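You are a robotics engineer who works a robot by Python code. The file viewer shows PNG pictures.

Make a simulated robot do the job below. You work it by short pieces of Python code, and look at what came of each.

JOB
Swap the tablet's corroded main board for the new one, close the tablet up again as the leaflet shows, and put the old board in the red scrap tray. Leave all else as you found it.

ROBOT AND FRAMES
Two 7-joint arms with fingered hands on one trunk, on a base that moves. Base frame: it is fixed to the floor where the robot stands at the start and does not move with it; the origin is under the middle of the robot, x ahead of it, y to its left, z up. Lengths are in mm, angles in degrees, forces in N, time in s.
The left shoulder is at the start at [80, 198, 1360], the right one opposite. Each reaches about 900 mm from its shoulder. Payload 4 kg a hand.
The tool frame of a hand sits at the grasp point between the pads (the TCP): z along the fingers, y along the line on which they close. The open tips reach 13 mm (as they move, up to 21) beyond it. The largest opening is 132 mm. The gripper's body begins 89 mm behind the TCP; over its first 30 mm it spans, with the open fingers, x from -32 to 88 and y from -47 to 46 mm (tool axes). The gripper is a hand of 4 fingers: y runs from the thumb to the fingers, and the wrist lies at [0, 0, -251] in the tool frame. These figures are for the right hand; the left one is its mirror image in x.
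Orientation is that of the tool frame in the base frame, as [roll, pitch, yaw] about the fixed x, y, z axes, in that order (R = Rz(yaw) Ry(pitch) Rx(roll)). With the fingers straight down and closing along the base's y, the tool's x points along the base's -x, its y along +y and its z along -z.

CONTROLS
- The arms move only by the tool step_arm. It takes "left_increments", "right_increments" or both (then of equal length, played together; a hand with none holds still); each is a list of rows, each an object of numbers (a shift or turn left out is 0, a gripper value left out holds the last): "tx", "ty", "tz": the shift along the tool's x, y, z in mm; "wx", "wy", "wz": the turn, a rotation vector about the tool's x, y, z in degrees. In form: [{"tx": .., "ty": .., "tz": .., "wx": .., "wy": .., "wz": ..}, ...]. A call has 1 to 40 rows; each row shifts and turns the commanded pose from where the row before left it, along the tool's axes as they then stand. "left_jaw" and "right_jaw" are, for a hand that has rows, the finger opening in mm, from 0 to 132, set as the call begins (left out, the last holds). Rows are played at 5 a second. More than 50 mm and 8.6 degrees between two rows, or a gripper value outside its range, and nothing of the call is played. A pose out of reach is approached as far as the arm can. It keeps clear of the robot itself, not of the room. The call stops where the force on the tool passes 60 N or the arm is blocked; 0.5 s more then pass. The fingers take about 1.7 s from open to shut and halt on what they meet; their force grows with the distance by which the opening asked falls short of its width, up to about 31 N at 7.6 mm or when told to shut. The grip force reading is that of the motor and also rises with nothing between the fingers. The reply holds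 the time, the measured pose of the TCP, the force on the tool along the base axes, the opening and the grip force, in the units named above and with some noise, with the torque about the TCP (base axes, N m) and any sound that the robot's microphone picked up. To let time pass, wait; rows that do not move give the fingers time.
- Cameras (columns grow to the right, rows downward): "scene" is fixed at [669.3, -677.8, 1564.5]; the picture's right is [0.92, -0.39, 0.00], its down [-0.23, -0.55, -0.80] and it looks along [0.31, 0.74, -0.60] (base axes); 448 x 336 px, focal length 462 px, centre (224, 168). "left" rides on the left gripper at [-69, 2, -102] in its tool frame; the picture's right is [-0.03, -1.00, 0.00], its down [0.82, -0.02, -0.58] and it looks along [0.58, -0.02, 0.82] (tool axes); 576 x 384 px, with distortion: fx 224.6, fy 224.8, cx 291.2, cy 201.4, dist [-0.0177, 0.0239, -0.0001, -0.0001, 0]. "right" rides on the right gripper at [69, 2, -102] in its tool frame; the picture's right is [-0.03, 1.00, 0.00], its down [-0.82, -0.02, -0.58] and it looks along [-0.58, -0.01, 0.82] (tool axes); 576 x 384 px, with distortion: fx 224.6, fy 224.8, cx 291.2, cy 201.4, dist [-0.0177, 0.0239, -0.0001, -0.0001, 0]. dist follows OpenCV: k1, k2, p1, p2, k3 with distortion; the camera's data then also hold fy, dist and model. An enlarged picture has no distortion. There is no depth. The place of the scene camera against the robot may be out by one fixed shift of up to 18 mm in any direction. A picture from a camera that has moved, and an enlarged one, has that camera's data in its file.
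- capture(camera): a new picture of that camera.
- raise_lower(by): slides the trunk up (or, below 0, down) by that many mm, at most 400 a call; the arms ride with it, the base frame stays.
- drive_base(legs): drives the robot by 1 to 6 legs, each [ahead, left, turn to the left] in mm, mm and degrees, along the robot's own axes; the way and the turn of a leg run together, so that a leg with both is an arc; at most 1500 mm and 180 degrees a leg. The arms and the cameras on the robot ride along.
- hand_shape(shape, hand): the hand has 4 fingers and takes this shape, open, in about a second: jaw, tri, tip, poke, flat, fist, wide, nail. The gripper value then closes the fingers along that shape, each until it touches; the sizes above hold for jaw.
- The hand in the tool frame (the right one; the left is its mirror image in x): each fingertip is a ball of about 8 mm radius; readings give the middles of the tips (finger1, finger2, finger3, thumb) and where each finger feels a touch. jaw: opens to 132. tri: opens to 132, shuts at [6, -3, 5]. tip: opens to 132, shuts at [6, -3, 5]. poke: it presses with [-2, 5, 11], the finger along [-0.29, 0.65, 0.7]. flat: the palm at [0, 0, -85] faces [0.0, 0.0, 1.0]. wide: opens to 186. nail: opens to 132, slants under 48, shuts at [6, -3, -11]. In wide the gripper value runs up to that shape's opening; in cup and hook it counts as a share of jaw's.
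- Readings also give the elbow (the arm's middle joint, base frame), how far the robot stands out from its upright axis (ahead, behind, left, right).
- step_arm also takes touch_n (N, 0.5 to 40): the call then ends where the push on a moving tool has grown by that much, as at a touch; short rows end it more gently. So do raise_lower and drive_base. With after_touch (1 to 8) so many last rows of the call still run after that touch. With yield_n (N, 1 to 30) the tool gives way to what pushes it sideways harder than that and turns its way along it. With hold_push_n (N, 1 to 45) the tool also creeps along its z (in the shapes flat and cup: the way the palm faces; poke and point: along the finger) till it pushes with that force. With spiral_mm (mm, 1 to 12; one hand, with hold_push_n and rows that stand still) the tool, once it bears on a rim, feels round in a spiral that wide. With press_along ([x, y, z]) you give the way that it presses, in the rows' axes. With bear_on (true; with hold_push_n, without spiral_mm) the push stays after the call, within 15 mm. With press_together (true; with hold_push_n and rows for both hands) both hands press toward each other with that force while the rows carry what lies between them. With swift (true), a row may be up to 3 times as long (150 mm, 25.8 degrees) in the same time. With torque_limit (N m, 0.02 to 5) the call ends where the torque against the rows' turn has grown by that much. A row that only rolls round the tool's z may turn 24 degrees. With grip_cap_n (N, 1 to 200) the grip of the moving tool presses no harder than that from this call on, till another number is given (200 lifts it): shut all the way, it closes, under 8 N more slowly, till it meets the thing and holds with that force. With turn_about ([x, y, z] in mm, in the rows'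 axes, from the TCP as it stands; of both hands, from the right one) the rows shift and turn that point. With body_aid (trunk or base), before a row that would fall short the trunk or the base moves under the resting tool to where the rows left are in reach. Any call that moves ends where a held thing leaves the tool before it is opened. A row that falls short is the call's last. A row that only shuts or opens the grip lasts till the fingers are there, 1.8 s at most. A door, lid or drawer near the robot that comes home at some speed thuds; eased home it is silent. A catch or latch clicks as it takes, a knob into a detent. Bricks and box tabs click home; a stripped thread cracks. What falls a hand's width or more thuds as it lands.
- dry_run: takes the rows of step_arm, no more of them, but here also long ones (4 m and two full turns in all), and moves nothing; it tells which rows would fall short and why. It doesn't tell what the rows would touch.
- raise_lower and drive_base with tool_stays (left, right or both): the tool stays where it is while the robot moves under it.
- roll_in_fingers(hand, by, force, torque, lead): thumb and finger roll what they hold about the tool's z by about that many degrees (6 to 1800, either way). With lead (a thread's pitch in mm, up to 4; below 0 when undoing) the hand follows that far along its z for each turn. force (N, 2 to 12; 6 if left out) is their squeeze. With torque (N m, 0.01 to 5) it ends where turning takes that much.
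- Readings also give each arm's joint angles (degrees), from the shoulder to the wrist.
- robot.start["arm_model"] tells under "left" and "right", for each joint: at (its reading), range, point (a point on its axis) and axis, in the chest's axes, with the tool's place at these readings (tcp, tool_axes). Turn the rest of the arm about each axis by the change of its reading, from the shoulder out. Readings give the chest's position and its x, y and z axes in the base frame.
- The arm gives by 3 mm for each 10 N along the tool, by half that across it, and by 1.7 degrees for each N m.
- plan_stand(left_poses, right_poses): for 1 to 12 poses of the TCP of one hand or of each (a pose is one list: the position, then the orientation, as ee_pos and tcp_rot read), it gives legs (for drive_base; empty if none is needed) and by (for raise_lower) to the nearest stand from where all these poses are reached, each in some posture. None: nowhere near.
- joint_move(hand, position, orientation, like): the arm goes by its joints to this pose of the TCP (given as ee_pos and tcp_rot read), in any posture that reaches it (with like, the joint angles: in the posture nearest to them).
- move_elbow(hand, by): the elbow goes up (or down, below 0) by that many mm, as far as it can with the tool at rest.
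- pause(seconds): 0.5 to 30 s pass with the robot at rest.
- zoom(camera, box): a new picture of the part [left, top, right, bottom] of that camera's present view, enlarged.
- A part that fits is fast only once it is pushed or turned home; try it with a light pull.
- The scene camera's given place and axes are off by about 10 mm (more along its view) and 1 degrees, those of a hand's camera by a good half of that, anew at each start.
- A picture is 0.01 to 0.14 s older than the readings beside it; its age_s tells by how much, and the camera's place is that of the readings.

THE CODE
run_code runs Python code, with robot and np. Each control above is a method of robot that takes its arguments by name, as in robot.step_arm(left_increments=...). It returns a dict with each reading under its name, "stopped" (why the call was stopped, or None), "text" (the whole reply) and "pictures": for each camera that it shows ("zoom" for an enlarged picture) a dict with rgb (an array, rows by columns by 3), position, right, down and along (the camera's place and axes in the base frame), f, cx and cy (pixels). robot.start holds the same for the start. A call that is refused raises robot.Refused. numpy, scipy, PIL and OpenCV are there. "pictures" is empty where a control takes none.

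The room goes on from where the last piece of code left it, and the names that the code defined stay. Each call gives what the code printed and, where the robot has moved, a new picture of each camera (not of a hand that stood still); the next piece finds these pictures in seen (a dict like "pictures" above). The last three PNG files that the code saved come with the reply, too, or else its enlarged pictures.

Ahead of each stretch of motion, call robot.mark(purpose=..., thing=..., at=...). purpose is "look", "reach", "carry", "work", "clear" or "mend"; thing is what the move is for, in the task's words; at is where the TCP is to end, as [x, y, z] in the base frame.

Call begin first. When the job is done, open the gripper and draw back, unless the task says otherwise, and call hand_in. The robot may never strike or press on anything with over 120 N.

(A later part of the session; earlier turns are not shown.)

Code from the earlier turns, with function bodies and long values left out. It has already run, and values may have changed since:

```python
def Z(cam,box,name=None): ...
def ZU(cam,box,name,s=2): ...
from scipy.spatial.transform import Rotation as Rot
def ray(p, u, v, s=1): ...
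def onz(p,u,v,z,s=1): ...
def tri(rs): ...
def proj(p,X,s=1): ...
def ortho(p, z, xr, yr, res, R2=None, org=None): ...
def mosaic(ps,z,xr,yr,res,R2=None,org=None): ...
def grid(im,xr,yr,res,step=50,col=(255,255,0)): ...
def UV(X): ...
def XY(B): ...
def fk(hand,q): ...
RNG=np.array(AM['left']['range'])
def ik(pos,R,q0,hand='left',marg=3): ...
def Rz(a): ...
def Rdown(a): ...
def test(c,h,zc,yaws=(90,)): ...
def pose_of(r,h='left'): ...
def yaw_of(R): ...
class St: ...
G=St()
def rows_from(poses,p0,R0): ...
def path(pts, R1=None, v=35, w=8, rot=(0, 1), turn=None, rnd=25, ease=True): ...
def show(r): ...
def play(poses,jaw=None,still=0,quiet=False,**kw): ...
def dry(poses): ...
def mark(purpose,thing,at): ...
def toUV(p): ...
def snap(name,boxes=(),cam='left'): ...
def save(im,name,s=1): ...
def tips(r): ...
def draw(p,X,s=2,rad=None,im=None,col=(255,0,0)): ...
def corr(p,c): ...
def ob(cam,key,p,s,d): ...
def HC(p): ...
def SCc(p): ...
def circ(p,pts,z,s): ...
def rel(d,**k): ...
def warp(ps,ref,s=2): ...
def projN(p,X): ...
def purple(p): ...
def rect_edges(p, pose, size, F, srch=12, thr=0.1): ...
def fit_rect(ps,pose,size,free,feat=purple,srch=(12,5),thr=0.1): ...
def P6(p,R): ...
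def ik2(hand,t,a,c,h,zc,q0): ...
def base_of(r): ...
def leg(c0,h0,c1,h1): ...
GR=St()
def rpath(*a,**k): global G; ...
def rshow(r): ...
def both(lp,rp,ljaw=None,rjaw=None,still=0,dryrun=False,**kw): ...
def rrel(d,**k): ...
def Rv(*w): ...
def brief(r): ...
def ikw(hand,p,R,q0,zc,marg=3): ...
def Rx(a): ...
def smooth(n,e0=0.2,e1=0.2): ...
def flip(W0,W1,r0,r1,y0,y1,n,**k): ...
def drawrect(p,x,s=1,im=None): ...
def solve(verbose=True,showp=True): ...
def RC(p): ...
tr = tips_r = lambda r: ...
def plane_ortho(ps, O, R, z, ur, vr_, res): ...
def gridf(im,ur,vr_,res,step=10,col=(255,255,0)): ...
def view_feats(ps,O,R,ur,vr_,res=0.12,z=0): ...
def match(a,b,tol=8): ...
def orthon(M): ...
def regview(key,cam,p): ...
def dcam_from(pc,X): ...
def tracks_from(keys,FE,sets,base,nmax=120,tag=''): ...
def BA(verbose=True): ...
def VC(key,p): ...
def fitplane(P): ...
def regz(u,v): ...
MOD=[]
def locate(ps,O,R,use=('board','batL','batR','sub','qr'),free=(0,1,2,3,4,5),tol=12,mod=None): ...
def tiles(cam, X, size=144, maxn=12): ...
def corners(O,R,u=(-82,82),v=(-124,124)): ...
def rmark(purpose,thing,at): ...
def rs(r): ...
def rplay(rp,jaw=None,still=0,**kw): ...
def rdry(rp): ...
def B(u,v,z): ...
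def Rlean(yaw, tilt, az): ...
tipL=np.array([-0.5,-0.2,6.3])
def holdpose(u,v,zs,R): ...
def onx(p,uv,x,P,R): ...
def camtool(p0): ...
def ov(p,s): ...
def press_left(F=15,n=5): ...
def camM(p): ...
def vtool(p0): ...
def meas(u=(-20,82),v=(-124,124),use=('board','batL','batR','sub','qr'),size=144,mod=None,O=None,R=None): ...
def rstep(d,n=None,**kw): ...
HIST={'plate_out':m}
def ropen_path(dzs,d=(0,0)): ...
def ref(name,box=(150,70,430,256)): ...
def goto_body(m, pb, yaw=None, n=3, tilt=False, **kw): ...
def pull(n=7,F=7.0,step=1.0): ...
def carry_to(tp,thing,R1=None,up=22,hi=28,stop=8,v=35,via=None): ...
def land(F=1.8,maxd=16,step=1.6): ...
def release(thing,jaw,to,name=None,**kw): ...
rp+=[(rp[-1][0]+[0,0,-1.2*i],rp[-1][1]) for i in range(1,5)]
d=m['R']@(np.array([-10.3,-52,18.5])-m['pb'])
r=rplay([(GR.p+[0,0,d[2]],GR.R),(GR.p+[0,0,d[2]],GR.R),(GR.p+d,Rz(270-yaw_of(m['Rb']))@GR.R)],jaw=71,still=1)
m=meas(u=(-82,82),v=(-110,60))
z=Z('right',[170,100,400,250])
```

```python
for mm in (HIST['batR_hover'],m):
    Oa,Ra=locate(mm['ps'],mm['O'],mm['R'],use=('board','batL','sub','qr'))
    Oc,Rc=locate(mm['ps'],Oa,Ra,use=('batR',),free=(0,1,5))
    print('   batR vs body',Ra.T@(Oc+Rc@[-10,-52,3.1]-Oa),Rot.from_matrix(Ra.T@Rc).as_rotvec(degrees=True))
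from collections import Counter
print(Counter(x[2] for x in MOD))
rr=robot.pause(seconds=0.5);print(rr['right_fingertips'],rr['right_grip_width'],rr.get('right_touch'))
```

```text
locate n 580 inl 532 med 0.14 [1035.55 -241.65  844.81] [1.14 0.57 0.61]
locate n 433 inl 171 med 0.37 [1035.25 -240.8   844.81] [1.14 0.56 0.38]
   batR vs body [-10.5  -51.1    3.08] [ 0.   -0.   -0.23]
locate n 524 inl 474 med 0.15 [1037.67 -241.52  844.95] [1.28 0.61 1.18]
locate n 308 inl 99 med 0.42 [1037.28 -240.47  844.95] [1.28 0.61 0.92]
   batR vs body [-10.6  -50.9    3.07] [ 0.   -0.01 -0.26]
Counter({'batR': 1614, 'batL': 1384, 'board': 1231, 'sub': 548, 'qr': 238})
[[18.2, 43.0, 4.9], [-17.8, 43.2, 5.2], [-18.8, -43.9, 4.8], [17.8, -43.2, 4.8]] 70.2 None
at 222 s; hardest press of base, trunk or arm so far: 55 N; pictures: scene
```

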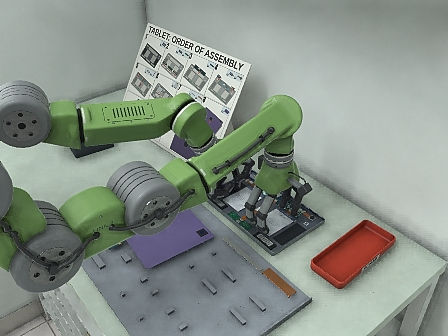

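```python
r=rplay([(GR.p+[-0.4,-0.8,-1.0],GR.R)],still=5,hold_push_n=7)
print(r['right_fingertips'])
m=meas(u=(-82,82),v=(-110,60))
z=Z('scene',[240,196,300,241]);save(z['rgb'],'a.png',2)
```

```text
t 223.5 | R [1027.29 -292.16  861.  ] err [0. 0. 0.] rerr [ 0.   -0.1  -0.21] F [-0.01  0.28  6.78] T [ 0.05  0.29 -0.04] w 70.6 gf 0.0 | LF [ 0.48  1.   15.35] | touch [[18.2, 43.3, 12.5], [-18.2, 43.6, 13.1], None, None]
[[18.4, 43.6, 4.7], [-17.8, 43.2, 5.2], [-18.4, -44.1, 4.5], [17.8, -43.2, 4.8]]
locate n 756 inl 527 med 0.06 [1037.7  -241.21  844.26] [ 0.22 -0.22  0.56]
tool in body [ -9.85 -51.83  15.48] yaw 270.38 tilt [-0.17 -0.22] spread [0. 0. 0.]
at 224 s; hardest press of base, trunk or arm so far: 55 N; pictures: scene, a.png
```

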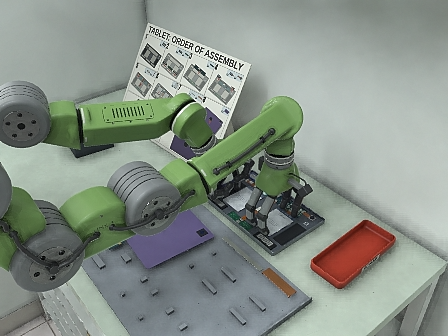

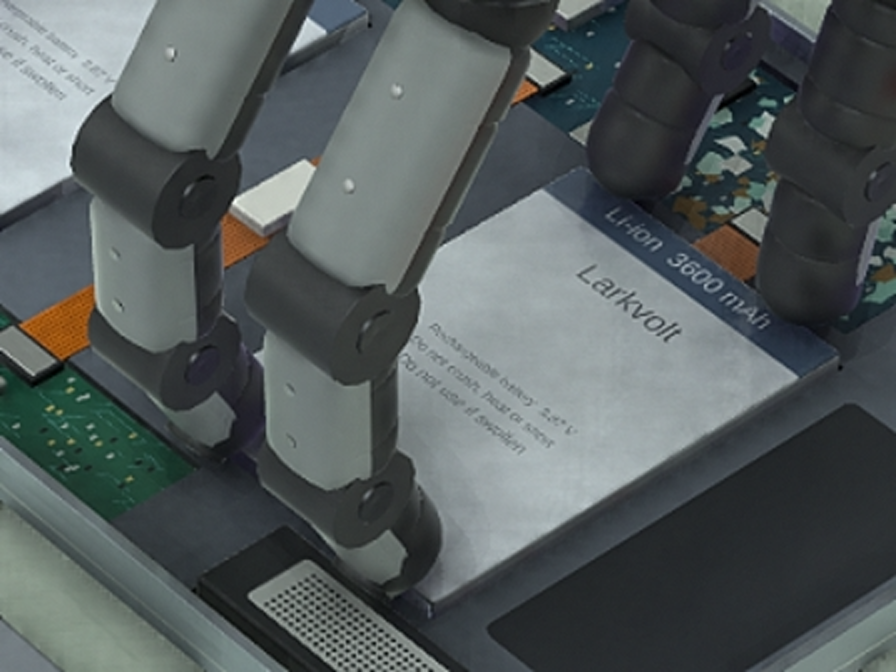

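```python
r=rplay([(GR.p+[0,0,-0.4],Rv(0,0.8,0)@GR.R)],still=4,hold_push_n=7)
print(r['right_fingertips'])
if sum(t is not None for t in r['right_touch'])>=3:
    r=rplay([],jaw=45,still=4,hold_push_n=7,grip_cap_n=22)
    print(r['right_fingertips'])
m=meas(u=(-82,82),v=(-110,60))
z=Z('scene',[240,196,300,241]);save(z['rgb'],'a.png',2)
```

```text
t 224.8 | R [1028.94 -294.07  860.3 ] err [0. 0. 0.] rerr [ 0.09 -0.5  -0.21] F [ 0.1  -0.07  6.81] T [0.03 0.28 0.01] w 71.5 gf 0.0 | LF [ 1.18  0.17 15.12] | touch [[18.4, 43.0, 12.3], [-18.1, 43.7, 12.5], None, [18.2, -41.5, 12.1]]
[[18.4, 43.6, 4.7], [-18.4, 44.3, 4.2], [-18.4, -44.1, 4.5], [17.6, -43.8, 5.3]]
t 225.9 | R [1027.83 -292.82  861.1 ] err [0. 0. 0.] rerr [ 0.1  -0.7  -0.31] F [-0.85 -0.13  7.46] T [ 0.    0.09 -0.01] w 61.9 gf 22.0 | LF [ 1.78  0.37 15.14] | touch [[18.0, 42.9, 15.2], [-16.2, 43.1, 13.9], [-19.5, -40.8, 14.3], [15.8, -40.2, 13.2]]
[[18.3, 42.4, 4.4], [-18.4, 42.4, 5.2], [-17.9, -39.9, 5.6], [17.6, -37.0, 5.6]]
locate n 681 inl 466 med 0.06 [1037.22 -241.44  845.17] [ 0.17 -0.11  0.6 ]
tool in body [ -9.25 -51.95  15.76] yaw 270.27 tilt [-0.23 -0.12] spread [0. 0. 0.]
at 226 s; hardest press of base, trunk or arm so far: 55 N; pictures: scene, right, a.png
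```

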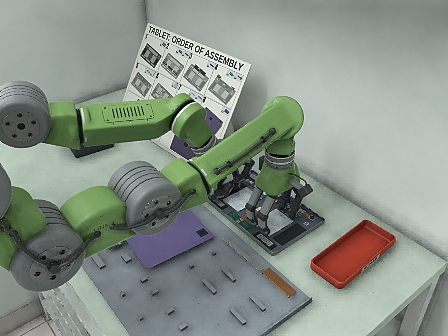

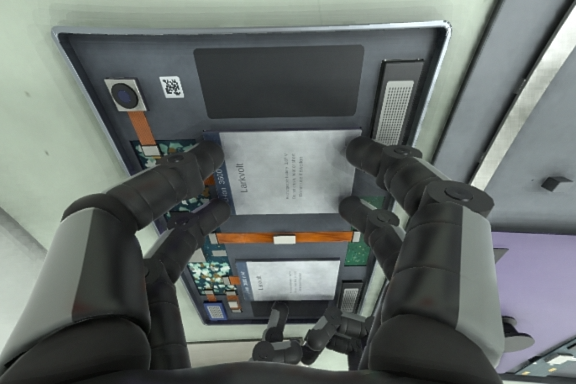

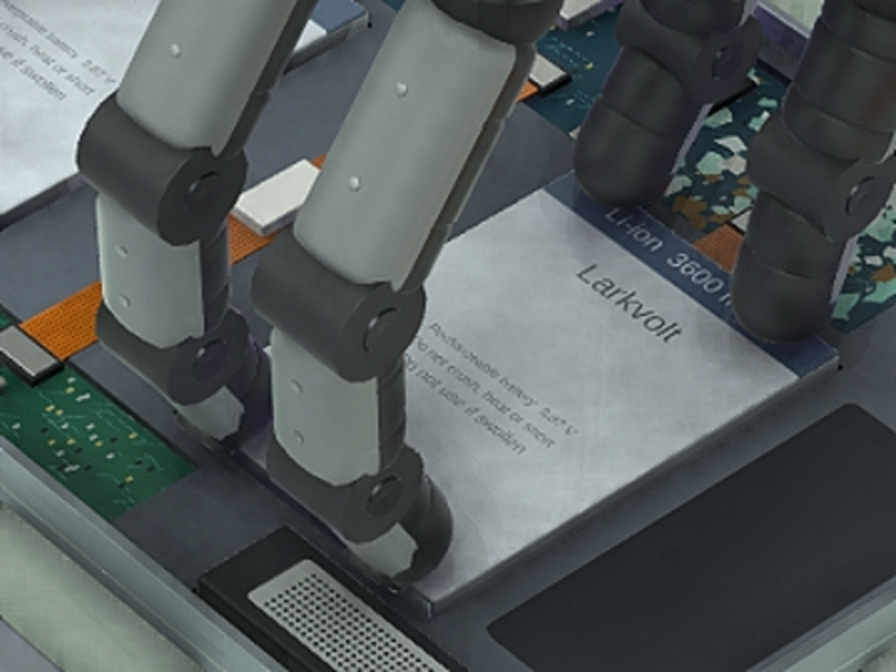

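```python
pl=HC(toUV(robot.capture(camera='left')['pictures']['left']));pR,RR=pose_of(r,'right')
T=np.array(r['right_fingertips'])@RR.T+pR;print(projN(pl,T));save(draw(pl,T,s=2),'a.png')
sc=SCc(toUV(robot.capture(camera='scene')['pictures']['scene']));uv=projN(sc,T);print(uv)
u,v=uv[3];z=Z('scene',[int(u-10),int(v-6),int(u+14),int(v+12)]);save(z['rgb'],'b.png',2)
z=Z('right',[170,120,260,180]);save(z['rgb'],'c.png',1.8)
```

```text
[[267.68 334.74]
 [259.97 319.99]
 [338.27 272.86]
 [334.53 291.15]]
[[265.96 231.34]
 [254.52 222.63]
 [281.34 207.37]
 [291.61 215.92]]
at 226 s; hardest press of base, trunk or arm so far: 55 N; pictures: a.png, b.png, c.png
```

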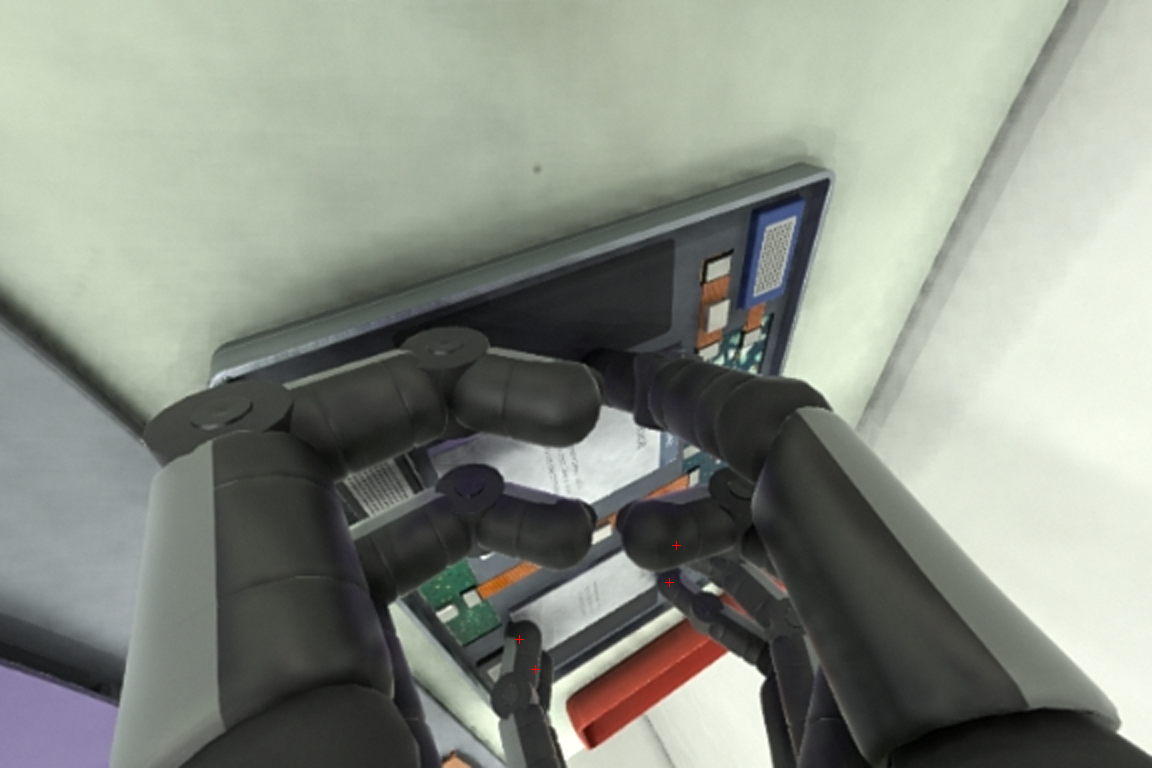

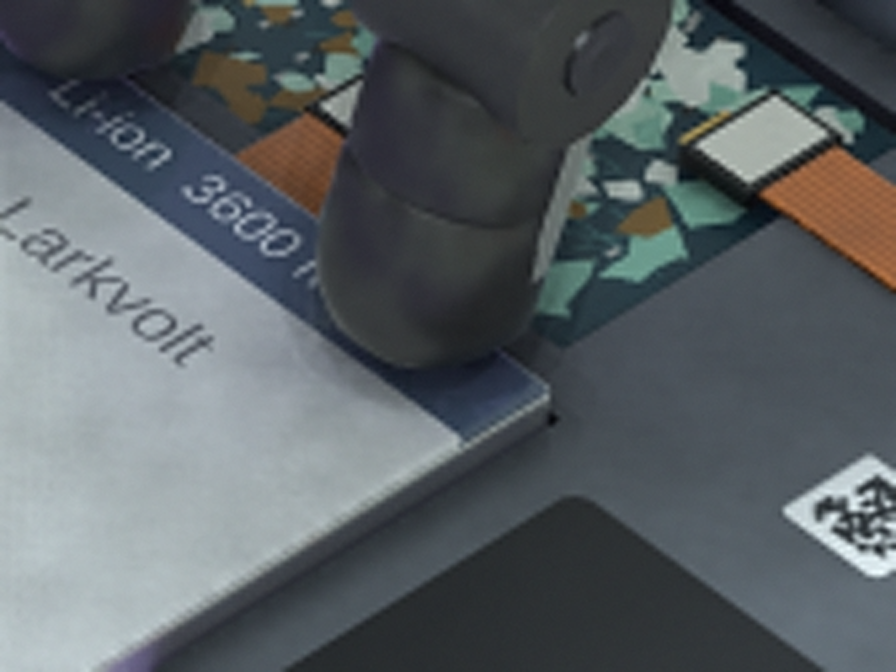

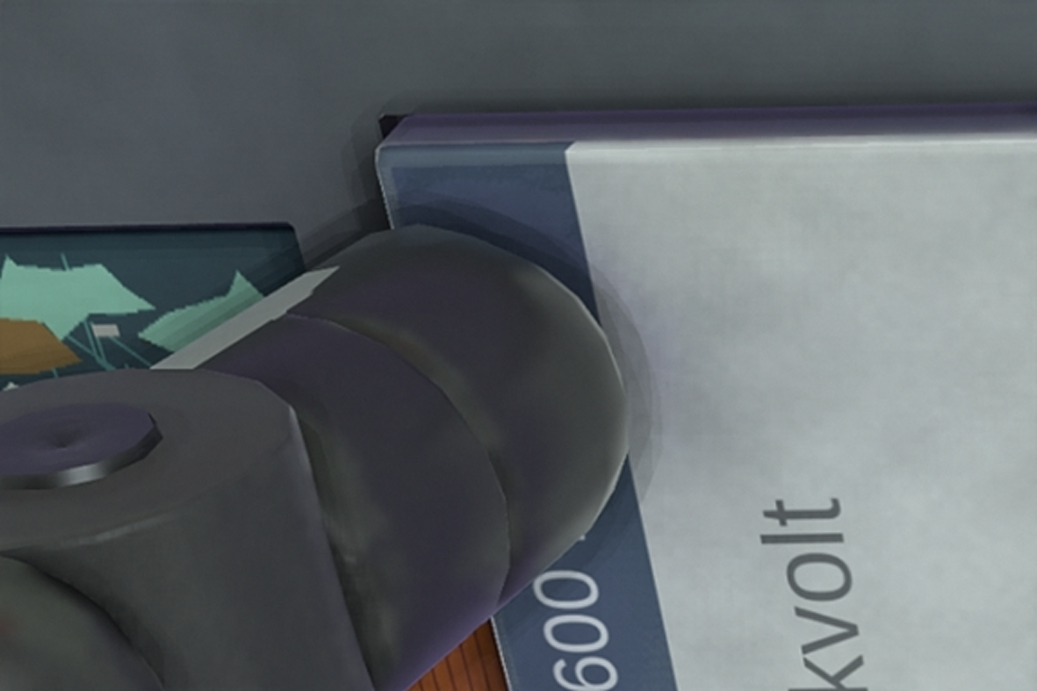

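```python
ref('batR_seated',(130,60,450,273));HIST['batR_grip']=m
rmark('work','pull the right battery out of its seat',GR.p+[0,0,9])
r=rplay([(GR.p+[0,0,1.0*i],GR.R) for i in range(1,10)],still=1);print(r['right_fingertips'])
z=Z('scene',[240,192,300,237]);save(z['rgb'],'a.png',2)
z=Z('right',[170,100,400,250]);save(z['rgb'],'b.png',1.8)
```

```text
t 228.5 | R [1027.96 -293.48  863.2 ] err [ 0.13 -0.66 -6.9 ] rerr [-0.21 -0.6  -0.41] F [ 0.46 -0.23 -7.8 ] T [-0.25 -0.   -0.04] w 62.1 gf 21.9 | LF [ 1.    0.97 13.9 ] | touch [[18.3, 43.6, 14.5], [-15.9, 43.3, 14.0], [-21.2, -41.1, 14.2], [16.1, -40.9, 14.3]]
[[18.3, 42.4, 4.4], [-17.8, 42.4, 5.9], [-17.9, -39.9, 5.6], [18.5, -37.5, 4.2]]
at 229 s; hardest press of base, trunk or arm so far: 55 N; pictures: scene, a.png, b.png
```

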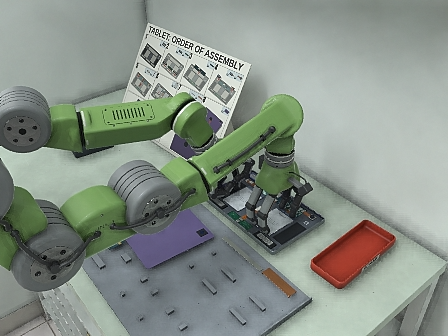

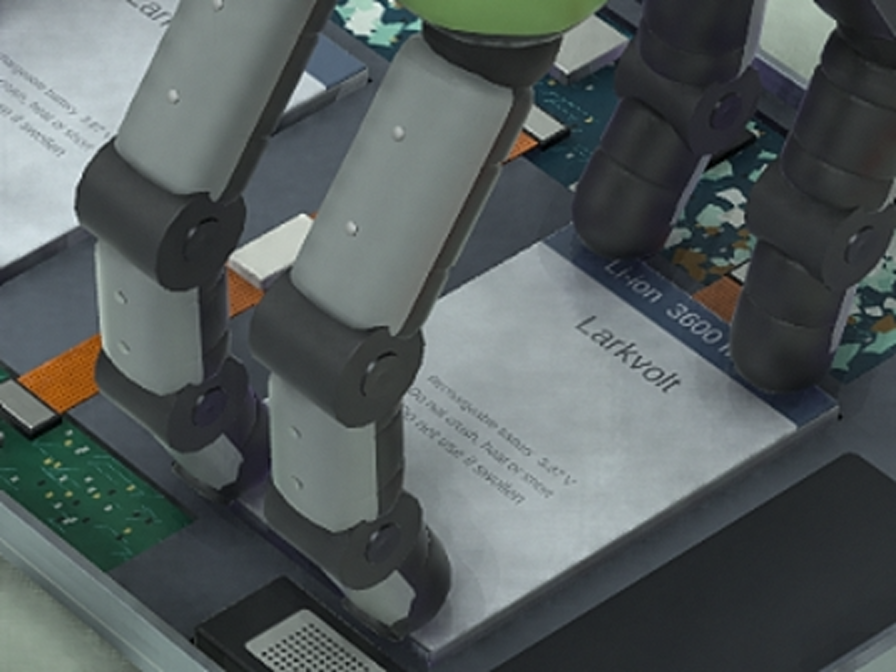

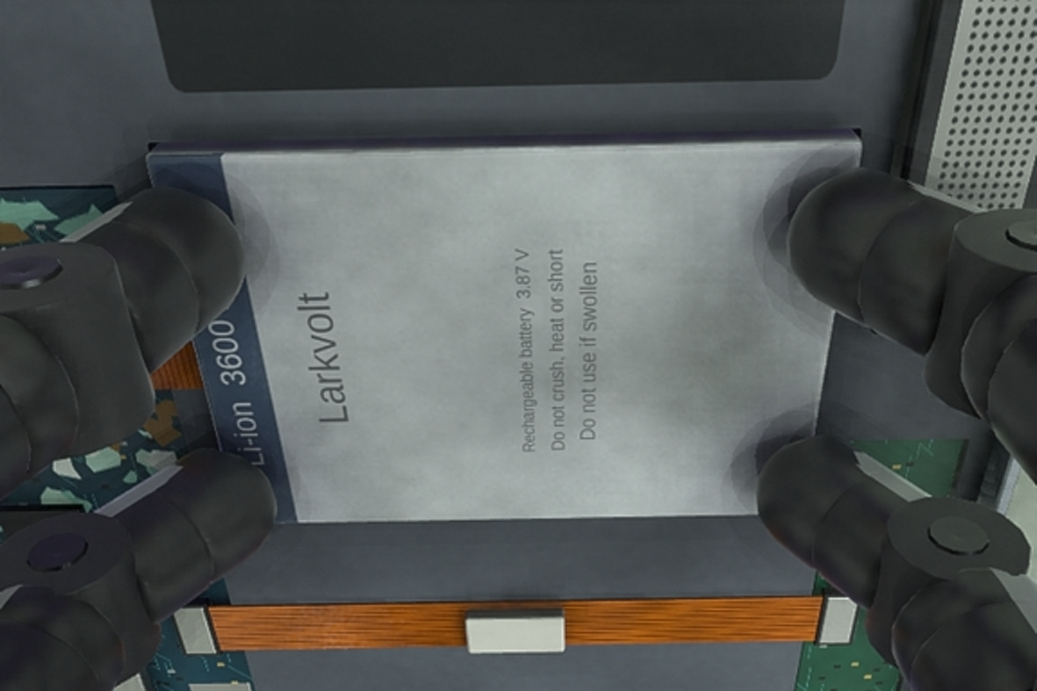

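```python
r=press_left(36,n=8);rs(r);print(r['right_fingertips'],r['left_fingertips'])
z=Z('scene',[200,170,330,267]);save(z['rgb'],'a.png',2)
```

```text
t 229.4 stop: None | pos [1033.03 -152.82  859.8 ] err [0. 0. 0.] yaw 261.1 rerr [-0.27 -1.55 -0.06] | F [-2.69  1.89 25.2 ] T [-0.04 -0.13  0.03] | w 0.0 gf 0.1
    left_mean force: [-1.72, 1.47, 21.26]
    left_still pressing with: 36
    left_touch: [-, -, -, [0.2, 0.4, 14.3]]
    left hand out of reach, approached as far as the arm can: row 2 (row 2: the arm is stretched; short by 0.0 mm and 0.0 degrees)
    left joints allow a turn about the tool's z of: [10.0, 0.0]
    heard: pop
    hardest press of base, trunk or arm so far: 55 N
    stops so far: 3
t 229.4 | R [1026.02 -294.09  867.4 ] err [-1.8  -1.26 -2.7 ] rerr [ 0.2  -0.8  -0.11] F [ 0.42 -0.31 -1.55] T [0.   0.01 0.04] w 62.1 gf 22.0 | LF [-1.26  1.88 21.26] | touch [[18.3, 43.2, 13.2], [-15.7, 43.0, 14.1], [-20.9, -41.3, 14.0], [16.0, -40.6, 14.0]]
   ! left hand out of reach, approached as far as the arm can: row 2 (row 2: the arm is stretched; short by 0.0 mm and 0.0 degrees)
   ! heard: pop
[[18.3, 42.4, 4.4], [-17.8, 42.4, 5.9], [-17.9, -39.9, 5.6], [18.5, -37.5, 4.2]] [[-17.9, 10.9, -32.4], [17.7, 10.8, -32.6], [17.8, -10.4, -33.1], [0.0, -0.3, 4.2]]
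at 229 s; hardest press of base, trunk or arm so far: 55 N; pictures: scene, right, a.png
```

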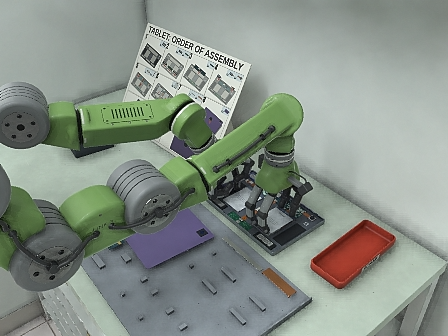

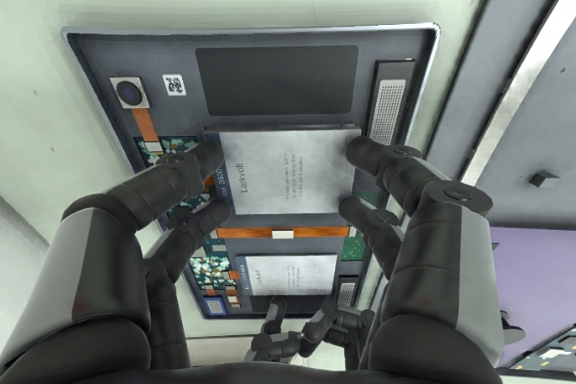

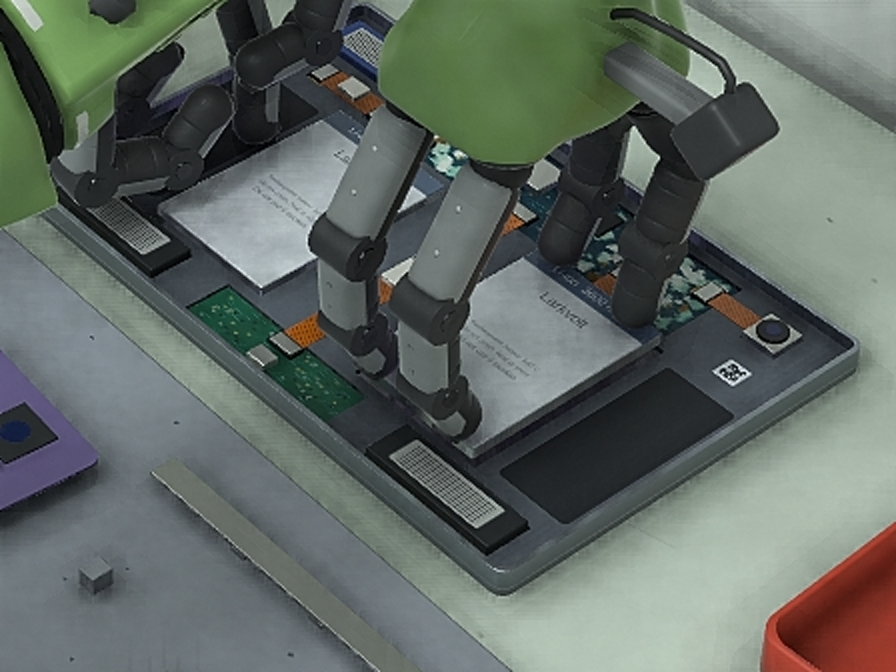

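```python
GR.p=pose_of(r,'right')[0]+[-0.5,0,0.3]
tp=np.array([828.5,-435.5,868.0])
zt=892
rp=rpath([np.r_[GR.p[:2],zt],np.r_[tp[:2],zt+4],tp+[0,0,9]],v=35,rnd=18)
RL2=Rlean(247,35,-45);ph2=holdpose(-18,108,0,RL2)
lp=path([G.p+[0,0,26],ph2+[0,0,30]],R1=RL2,v=12,w=4,rnd=10,rot=(0.35,1))
print(len(lp),len(rp));both(lp,rp,dryrun=True)
for k in ([-69,2,-102],[-18,30,-28],[-18,54,-50],[18,-54,-50],[0,0,-251]): print(k,ph2+RL2@k)
```

```text
15 11
15 left hand would fall short: row 10, 12 (row 10: joint 5 at its end (1 is at the shoulder); short by 4.0 mm and 2.0 degrees; another posture of the arm reaches the last pose; with body_aid the robot looks for a place from which the rows are in reach)
left fingertips at the last pose, as now bent (base frame): [[983.0, 172.0, 887.0], [976.0, 137.0, 895.0], [995.0, 136.0, 906.0], [1008.0, 143.0, 866.0]]
right fingertips at the last pose, as now bent (base frame): [[880.0, -226.0, 870.0], [870.0, -191.0, 869.0], [949.0, -168.0, 869.0], [956.0, -203.0, 870.0]]
[-69, 2, -102] [1001.89  -28.78  926.93]
[-18, 30, -28] [987.08 -95.68 862.38]
[-18, 54, -50] [958.91 -80.22 867.63]
[18, -54, -50] [1029.72 -141.03  932.8 ]
[0, 0, -251] [ 912.79  -29.11 1064.87]
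at 229 s; hardest press of base, trunk or arm so far: 55 N; pictures: scene
```

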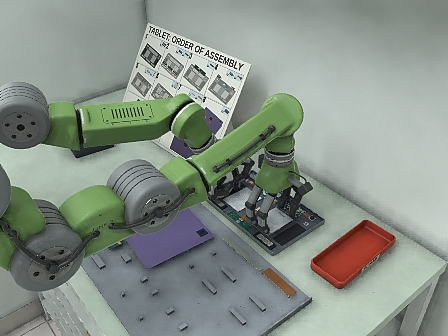

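```python
def dry2(lp,rp):
    a={}
    n=max(len(lp or []),len(rp or []))
    if lp: a['left_increments']=rows_from(list(lp)+[lp[-1]]*(n-len(lp)),G.p,G.R)
    if rp: a['right_increments']=rows_from(list(rp)+[rp[-1]]*(n-len(rp)),GR.p,GR.R)
    return robot.dry_run(**a)['text'].split('\n')[0][:230]
Ob=np.array([1036.8,-241.3,845.6]);Rb=Rz(0.6)
print(r['left_joint angles'],RNG.T)
pbl=B(-10,51.5,15.5)
for yaw,tilt,az in [(255,30,-28),(255,35,-30),(255,35,-37),(250,40,-35),(262,30,-35),(262,35,-35),(262,40,-40)]:
    R=Rlean(yaw,tilt,az);p=holdpose(-18,108,0,R)
    l=path([G.p+[0,0,26],p+[0,0,20],p+[0,0,-8]],R1=R,v=15,w=5,rnd=10,rot=(0.2,0.8))
    rr_=[(GR.p+[0,0,20],GR.R)]*len(l)+rpath([GR.p+[0,0,20],pbl+[0,0,20],pbl],v=30)[1:]
    print(yaw,tilt,az,dry2(l,rr_))
```

```text
[-42.8, 76.0, -11.6, 20.0, 160.4, 65.5, -7.3] [[-107.  -66.  -26.    2. -164. -164. -172.]
 [ 107.  124.   95.  147.  164.  164.  172.]]
255 30 -28 left hand would fall short: row 7 (row 7: joint 5 at its end (1 is at the shoulder); short by 5.0 mm and 0.0 degrees; another posture of the arm reaches the last pose; with body_aid the robot looks for a place from which the rows 
255 35 -30 left hand would fall short: row 6, 7 (row 6: joint 5 at its end (1 is at the shoulder); short by 10.0 mm and 2.0 degrees; another posture of the arm reaches the last pose; with body_aid the robot looks for a place from which the r
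255 35 -37 left hand would fall short: row 6, 7, 8, 9 (row 6: joint 5 at its end (1 is at the shoulder); short by 6.0 mm and 2.0 degrees; another posture of the arm reaches the last pose; with body_aid the robot looks for a place from which 
250 40 -35 left hand would fall short: row 8, 9, 10, 11 (row 8: joint 5 at its end (1 is at the shoulder); short by 7.0 mm and 3.0 degrees; another posture of the arm reaches the last pose; with body_aid the robot looks for a place from whic
262 30 -35 left hand would fall short: row 5, 6 (row 5: joint 5 at its end (1 is at the shoulder); short by 8.0 mm and 2.0 degrees; another posture of the arm reaches the last pose; with body_aid the robot looks for a place from which the ro
262 35 -35 left hand would fall short: row 5, 6, 7 (row 5: joint 5 at its end (1 is at the shoulder); short by 6.0 mm and 2.0 degrees; another posture of the arm reaches the last pose; with body_aid the robot looks for a place from which the
262 40 -40 left hand would fall short: row 6, 7, 8, 9, 11 (row 6: joint 5 at its end (1 is at the shoulder); short by 8.0 mm and 3.0 degrees; another posture of the arm reaches the last pose; with body_aid the robot looks for a place from wh
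at 229 s; hardest press of base, trunk or arm so far: 55 N; pictures: scene
```

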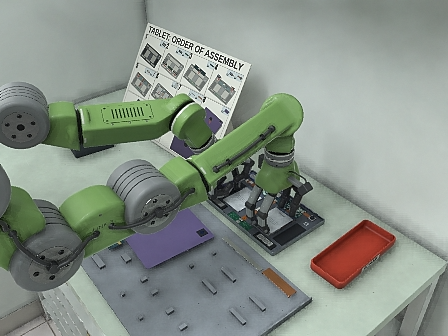

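```python
def dry2(lp,rp):
    a={}
    n=max(len(lp or []),len(rp or []))
    if lp: a['left_increments']=rows_from(list(lp)+[lp[-1]]*(n-len(lp)),G.p,G.R)
    if rp: a['right_increments']=rows_from(list(rp)+[rp[-1]]*(n-len(rp)),GR.p,GR.R)
    return str(n)+' '+robot.dry_run(**a)['text'].split('\n')[0][:420]
for yaw,tilt,az,uu in [(262,30,-17,-18),(262,35,-20,-18),(262,35,-24,-25),(255,38,-24,-25),(262,32,-28,-25)]:
    R=Rlean(yaw,tilt,az);p=holdpose(uu,108,0,R)
    l=path([G.p+[0,0,26],p+[0,0,20],p+[0,0,-8]],R1=R,v=12,w=3,rnd=10,rot=(0.2,0.8))
    rr_=[(GR.p+[0,0,20],GR.R)]*len(l)+rpath([GR.p+[0,0,20],pbl+[0,0,20],pbl],v=30)[1:]
    print(yaw,tilt,az,dry2(l,rr_))
```

```text
262 30 -17 14 every row is in reach
262 35 -20 14 every row is in reach
262 35 -24 14 every row is in reach
255 38 -24 19 left hand would fall short: row 12 (row 12: joint 5 at its end (1 is at the shoulder); short by 3.0 mm and 0.0 degrees; another posture of the arm reaches the last pose; with body_aid the robot looks for a place from which the rows are in reach)
262 32 -28 14 left hand would fall short: row 9 (row 9: joint 5 at its end (1 is at the shoulder); short by 3.0 mm and 0.0 degrees; another posture of the arm reaches the last pose; with body_aid the robot looks for a place from which the rows are in reach)
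at 229 s; hardest press of base, trunk or arm so far: 55 N; pictures: scene
```

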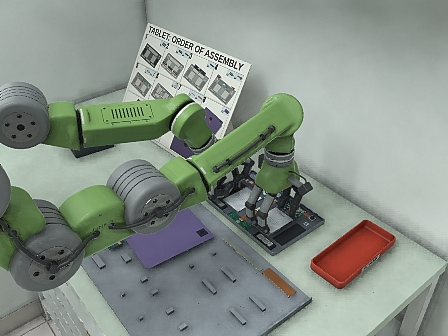

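```python
RL2=Rlean(262,33,-23);ph2=holdpose(-18,108,0,RL2)
sink=np.array([0,0,9.])   # the left's commanded pose lies below its measured one
lp=path([G.p+[0,0,24],ph2+[0,0,20]],R1=RL2,v=8,w=3,rnd=10,rot=(0.35,1))
print(dry2(lp,rp))
rmark('carry','right battery to the parts mat',tp)
r=both(lp,rp)
G.p=pose_of(r)[0]
if not r['stopped']: r=land(F=2.0)
```

```text
11 every row is in reach
t 232.8 stop: None | pos [1006.36 -130.38  860.7 ] err [ -7.89   2.25 -18.65] yaw 259.6 rerr [-0.01 -0.1  -0.05] | F [-0.58  0.16  0.6 ] T [-0.01  0.04 -0.02] | w 0.0 gf 0.1
    left joints allow a turn about the tool's z of: [150.0, -190.0]
    right joints allow a turn about the tool's z of: [270.0, -80.0]
    hardest press of base, trunk or arm so far: 55 N
    stops so far: 3
RIGHT pos [ 829.95 -433.46  874.7 ] err [ 1.45  2.04 -2.3 ] yaw 270.9 rerr [-0.31 -0.41 -0.21] | F [0.23 0.46 0.1 ] T [ 0.01 -0.04  0.  ] | w 62.1 gf 22.0 {'right_touch': [[18.4, 44.0, 13.7], [-16.2, 42.9, 14.3], [-21.0, -40.8, 13.6], [15.4, -41.1, 13.9]]}
t 234.3 | R [ 830.7  -432.63  868.8 ] err [0. 0. 0.] rerr [-0.21 -0.5  -0.21] F [ 0.79 -0.53  0.2 ] T [-0.   -0.05  0.  ] w 62.1 gf 21.7 | LF [ 1.05 -0.71 -0.4 ] | touch [[17.4, 43.2, 13.9], [-16.7, 43.4, 13.7], [-21.7, -41.4, 13.1], [15.1, -41.5, 13.5]]
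   ! stopped in row 5 (right hand): the force on the tool changed by as much as was asked; the commanded pose now lies on the row's line, as far along as the tool got
[[18.0, 42.2, 6.1], [-17.8, 42.4, 5.9], [-17.9, -39.9, 5.6], [18.5, -37.5, 4.2]]
at 234 s; hardest press of base, trunk or arm so far: 55 N; pictures: scene, right, left
```

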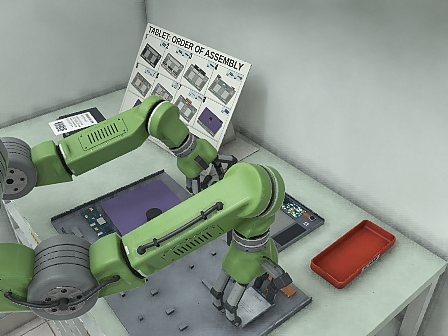

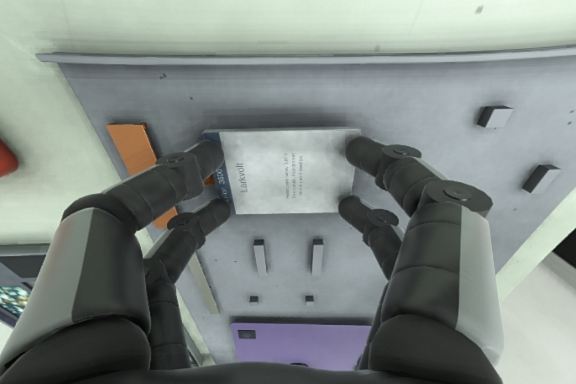

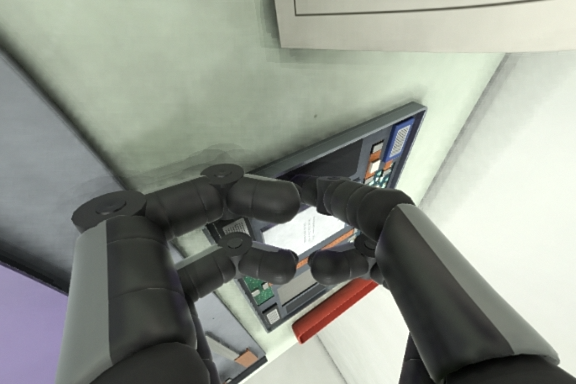

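```python
fullL,tsL=tiles('left',corners(Ob,Rb,u=(-20,82),v=(20,124)),size=144)
pL,RL=pose_of(r,'left');tip=pL+RL@tipL;print('left tip in body (old pose)',Rb.T@(tip-Ob))
fs,tsS=tiles('scene',corners(Ob,Rb,u=(30,82),v=(-124,-40)),size=75)
try:
    Os,Rs_=locate([HC(t) for t in tsL],Ob,Rb,free=(0,1,2,5));print('left tip in body',Rs_.T@(tip-Os))
except Exception as e: print(e)
r=release('right battery',71,[10,12,30],'batR')
z=Z('scene',[200,260,310,336]);save(z['rgb'],'a.png',1.5)
z=Z('left',[250,130,380,220]);save(z['rgb'],'b.png',1.5)
```

```text
left tip in body (old pose) [-25.78 110.3    9.65]
locate n 87 inl 85 med 0.07 [1035.28 -240.39  846.5 ] [0.   0.   0.27]
left tip in body [-24.89 109.23   8.75]
t 236.8 | R [ 839.88 -421.58  900.2 ] err [-0.81 -0.95  1.4 ] rerr [-0.31 -0.41 -0.21] F [0.15 0.17 0.2 ] T [-0.   -0.04 -0.01] w 71.4 gf 0.1 | LF [ 0.02 -0.32  0.5 ] | touch None
at 237 s; hardest press of base, trunk or arm so far: 55 N; pictures: scene, right, a.png, b.png
```

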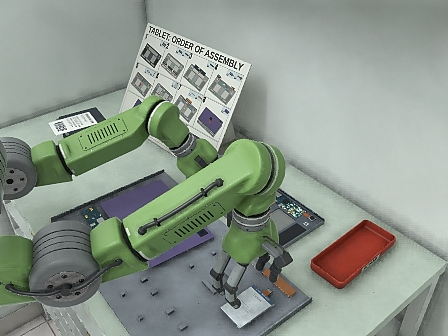

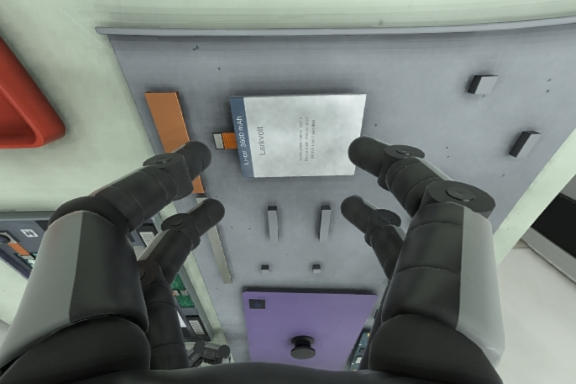

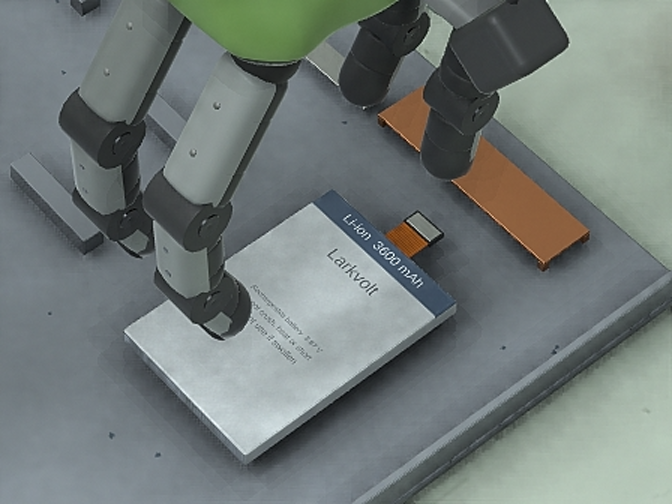

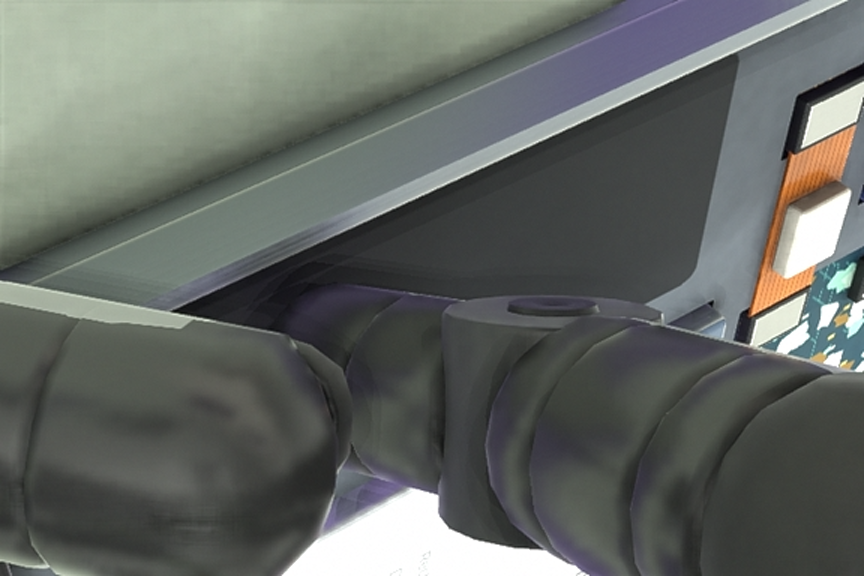

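```python
robot.mark(purpose='work',thing='hold the tablet down',at=[float(x) for x in XY(G.p)])
r=play([(G.p+[1,-2,0],G.R)],still=6,hold_push_n=26,bear_on=True,press_along=[float(x) for x in G.R.T@[0,0,-1.]])
Rbat=Rv(0,0.8,0)@Rdown(271.0)
pbl=B(-10,51.5,15.5)
rp=rpath([pbl+[-60,-70,32],pbl+[0,0,24],pbl+[0,0,9]],R1=Rbat,v=35,rnd=25)
if rdry(rp):
    rmark('reach','left battery',pbl)
    r=rplay(rp,still=1);print(r['right_fingertips'])
    m=meas(u=(-82,82),v=(-60,110));HIST['batL_hover']=m
ur,vr=(-85,85),(-70,124);im,M=plane_ortho(m['ps'],m['O'],m['R'],3.1,ur,vr,0.17);save(gridf(im,ur,vr,0.17),'b.png')
```

```text
t 238.7 stop: None | pos [1009.4  -131.02  858.1 ] err [0. 0. 0.] yaw 259.5 rerr [-0.3  -1.66  0.07] | F [-6.22  6.39 25.6 ] T [ 0.06 -0.1   0.02] | w 0.0 gf 0.0
    left_mean force: [-5.76, 3.0, 20.82]
    left_still pressing with: 26
    left_touch: [-, -, -, [-1.1, 1.1, 15.2]]
    left joints allow a turn about the tool's z of: [150.0, -180.0]
    hardest press of base, trunk or arm so far: 55 N
    stops so far: 3
12 every row is in reach
t 242.3 | R [1026.63 -191.62  873.8 ] err [ 0.37 -1.72  3.7 ] rerr [-0.21 -0.5  -0.1 ] F [ 0.31 -0.4   0.1 ] T [-0.01  0.05  0.01] w 71.4 gf 0.1 | LF [-8.91  2.68 25.8 ] | touch None
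[[17.5, 43.7, 4.7], [-18.2, 43.5, 5.6], [-17.9, -43.7, 5.9], [18.0, -44.5, 5.7]]
locate n 53 inl 51 med 0.05 [1036.98 -243.03  845.72] [-0.3  -0.27  0.45]
tool in body [-10.86  49.99  27.38] yaw 270.43 tilt [-0.57 -0.05] spread [0. 0. 0.]
at 242 s; hardest press of base, trunk or arm so far: 55 N; pictures: scene, right, b.png
```

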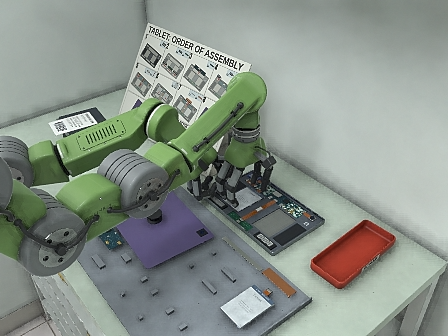

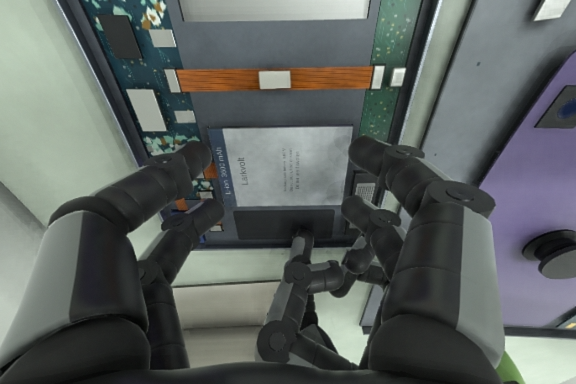

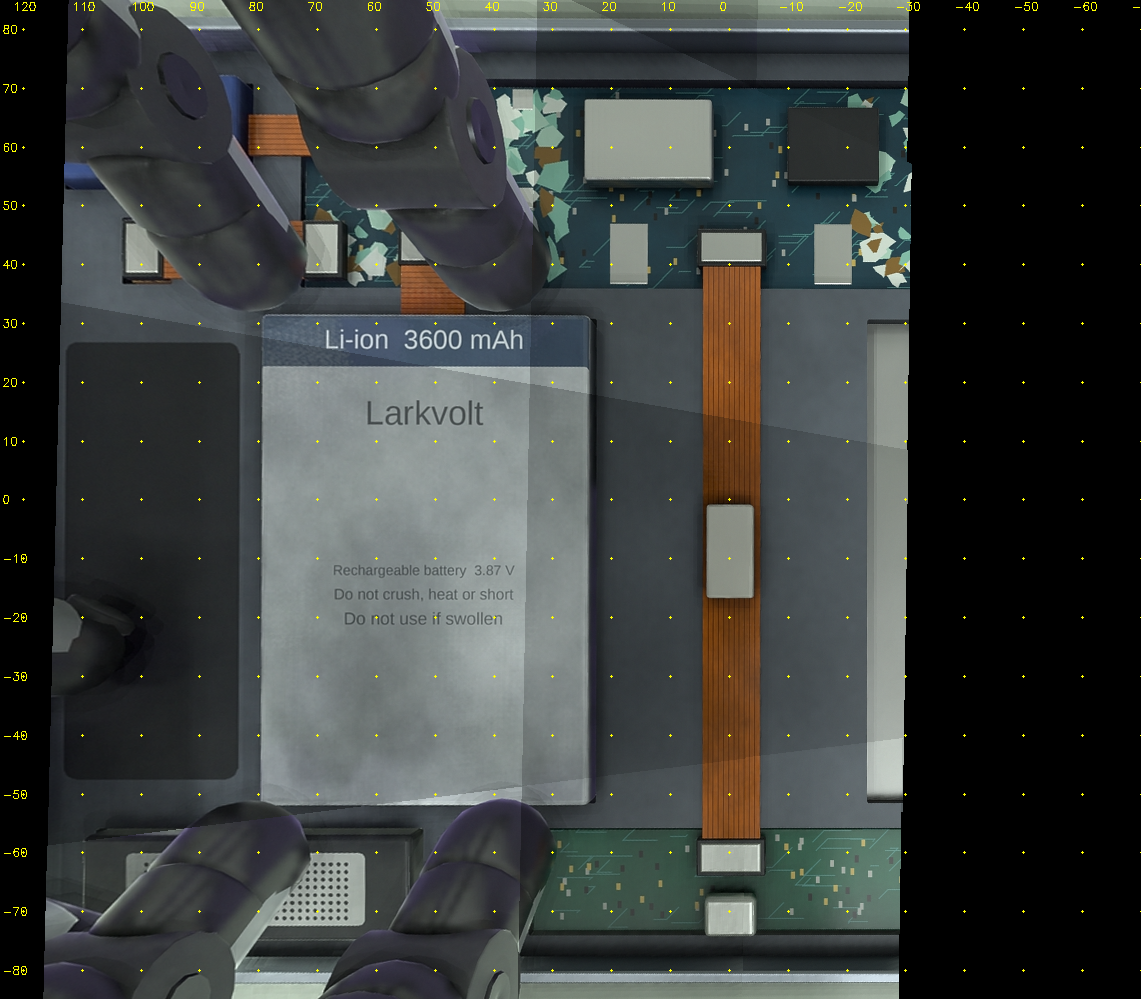

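```python
rp=goto_body(m,[-10.0,51.5,19.0],270.1,n=2)
r=rplay(rp,still=1)
m=meas(u=(-82,82),v=(-60,110))
d=m['R']@(np.array([-10,51.5,0])-m['pb']);d[2]=-(m['pb'][2]-17)
r=rplay([(GR.p+d,GR.R)],still=5,hold_push_n=7);print(r['right_fingertips'])
m=meas(u=(-82,82),v=(-60,110))
z=Z('right',[170,100,400,250]);save(z['rgb'],'b.png',1.8)
```

```text
t 243.0 | R [1026.94 -189.74  865.4 ] err [-0.2  -1.31  3.68] rerr [-0.31 -0.6  -0.36] F [-0.68  0.92 -0.2 ] T [0.05 0.02 0.01] w 71.4 gf 0.0 | LF [-9.24  4.12 27.1 ] | touch None
locate n 52 inl 49 med 0.05 [1036.9  -242.26  845.38] [-0.21 -0.09  0.53]
tool in body [-9.91 51.61 19.47] yaw 269.86 tilt [-0.4  -0.07] spread [0. 0. 0.]
t 244.7 | R [1029.06 -190.33  860.5 ] err [0. 0. 0.] rerr [-0.21 -0.5  -0.37] F [-0.55  0.32  6.72] T [ 0.05  0.17 -0.02] w 71.3 gf 0.0 | LF [-5.35  3.2  24.16] | touch [[17.9, 42.4, 12.3], [-18.0, 43.4, 12.0], [-17.6, -40.9, 12.4], [17.9, -41.3, 12.6]]
[[17.5, 43.7, 4.7], [-18.7, 44.5, 5.0], [-17.9, -43.7, 5.9], [18.0, -44.5, 5.7]]
locate n 43 inl 37 med 0.05 [1038.33 -241.38  845.87] [-0.24 -0.08  0.45]
tool in body [-9.22 51.22 14.79] yaw 269.94 tilt [-0.49  0.03] spread [0. 0. 0.]
at 245 s; hardest press of base, trunk or arm so far: 55 N; pictures: scene, right, b.png
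```

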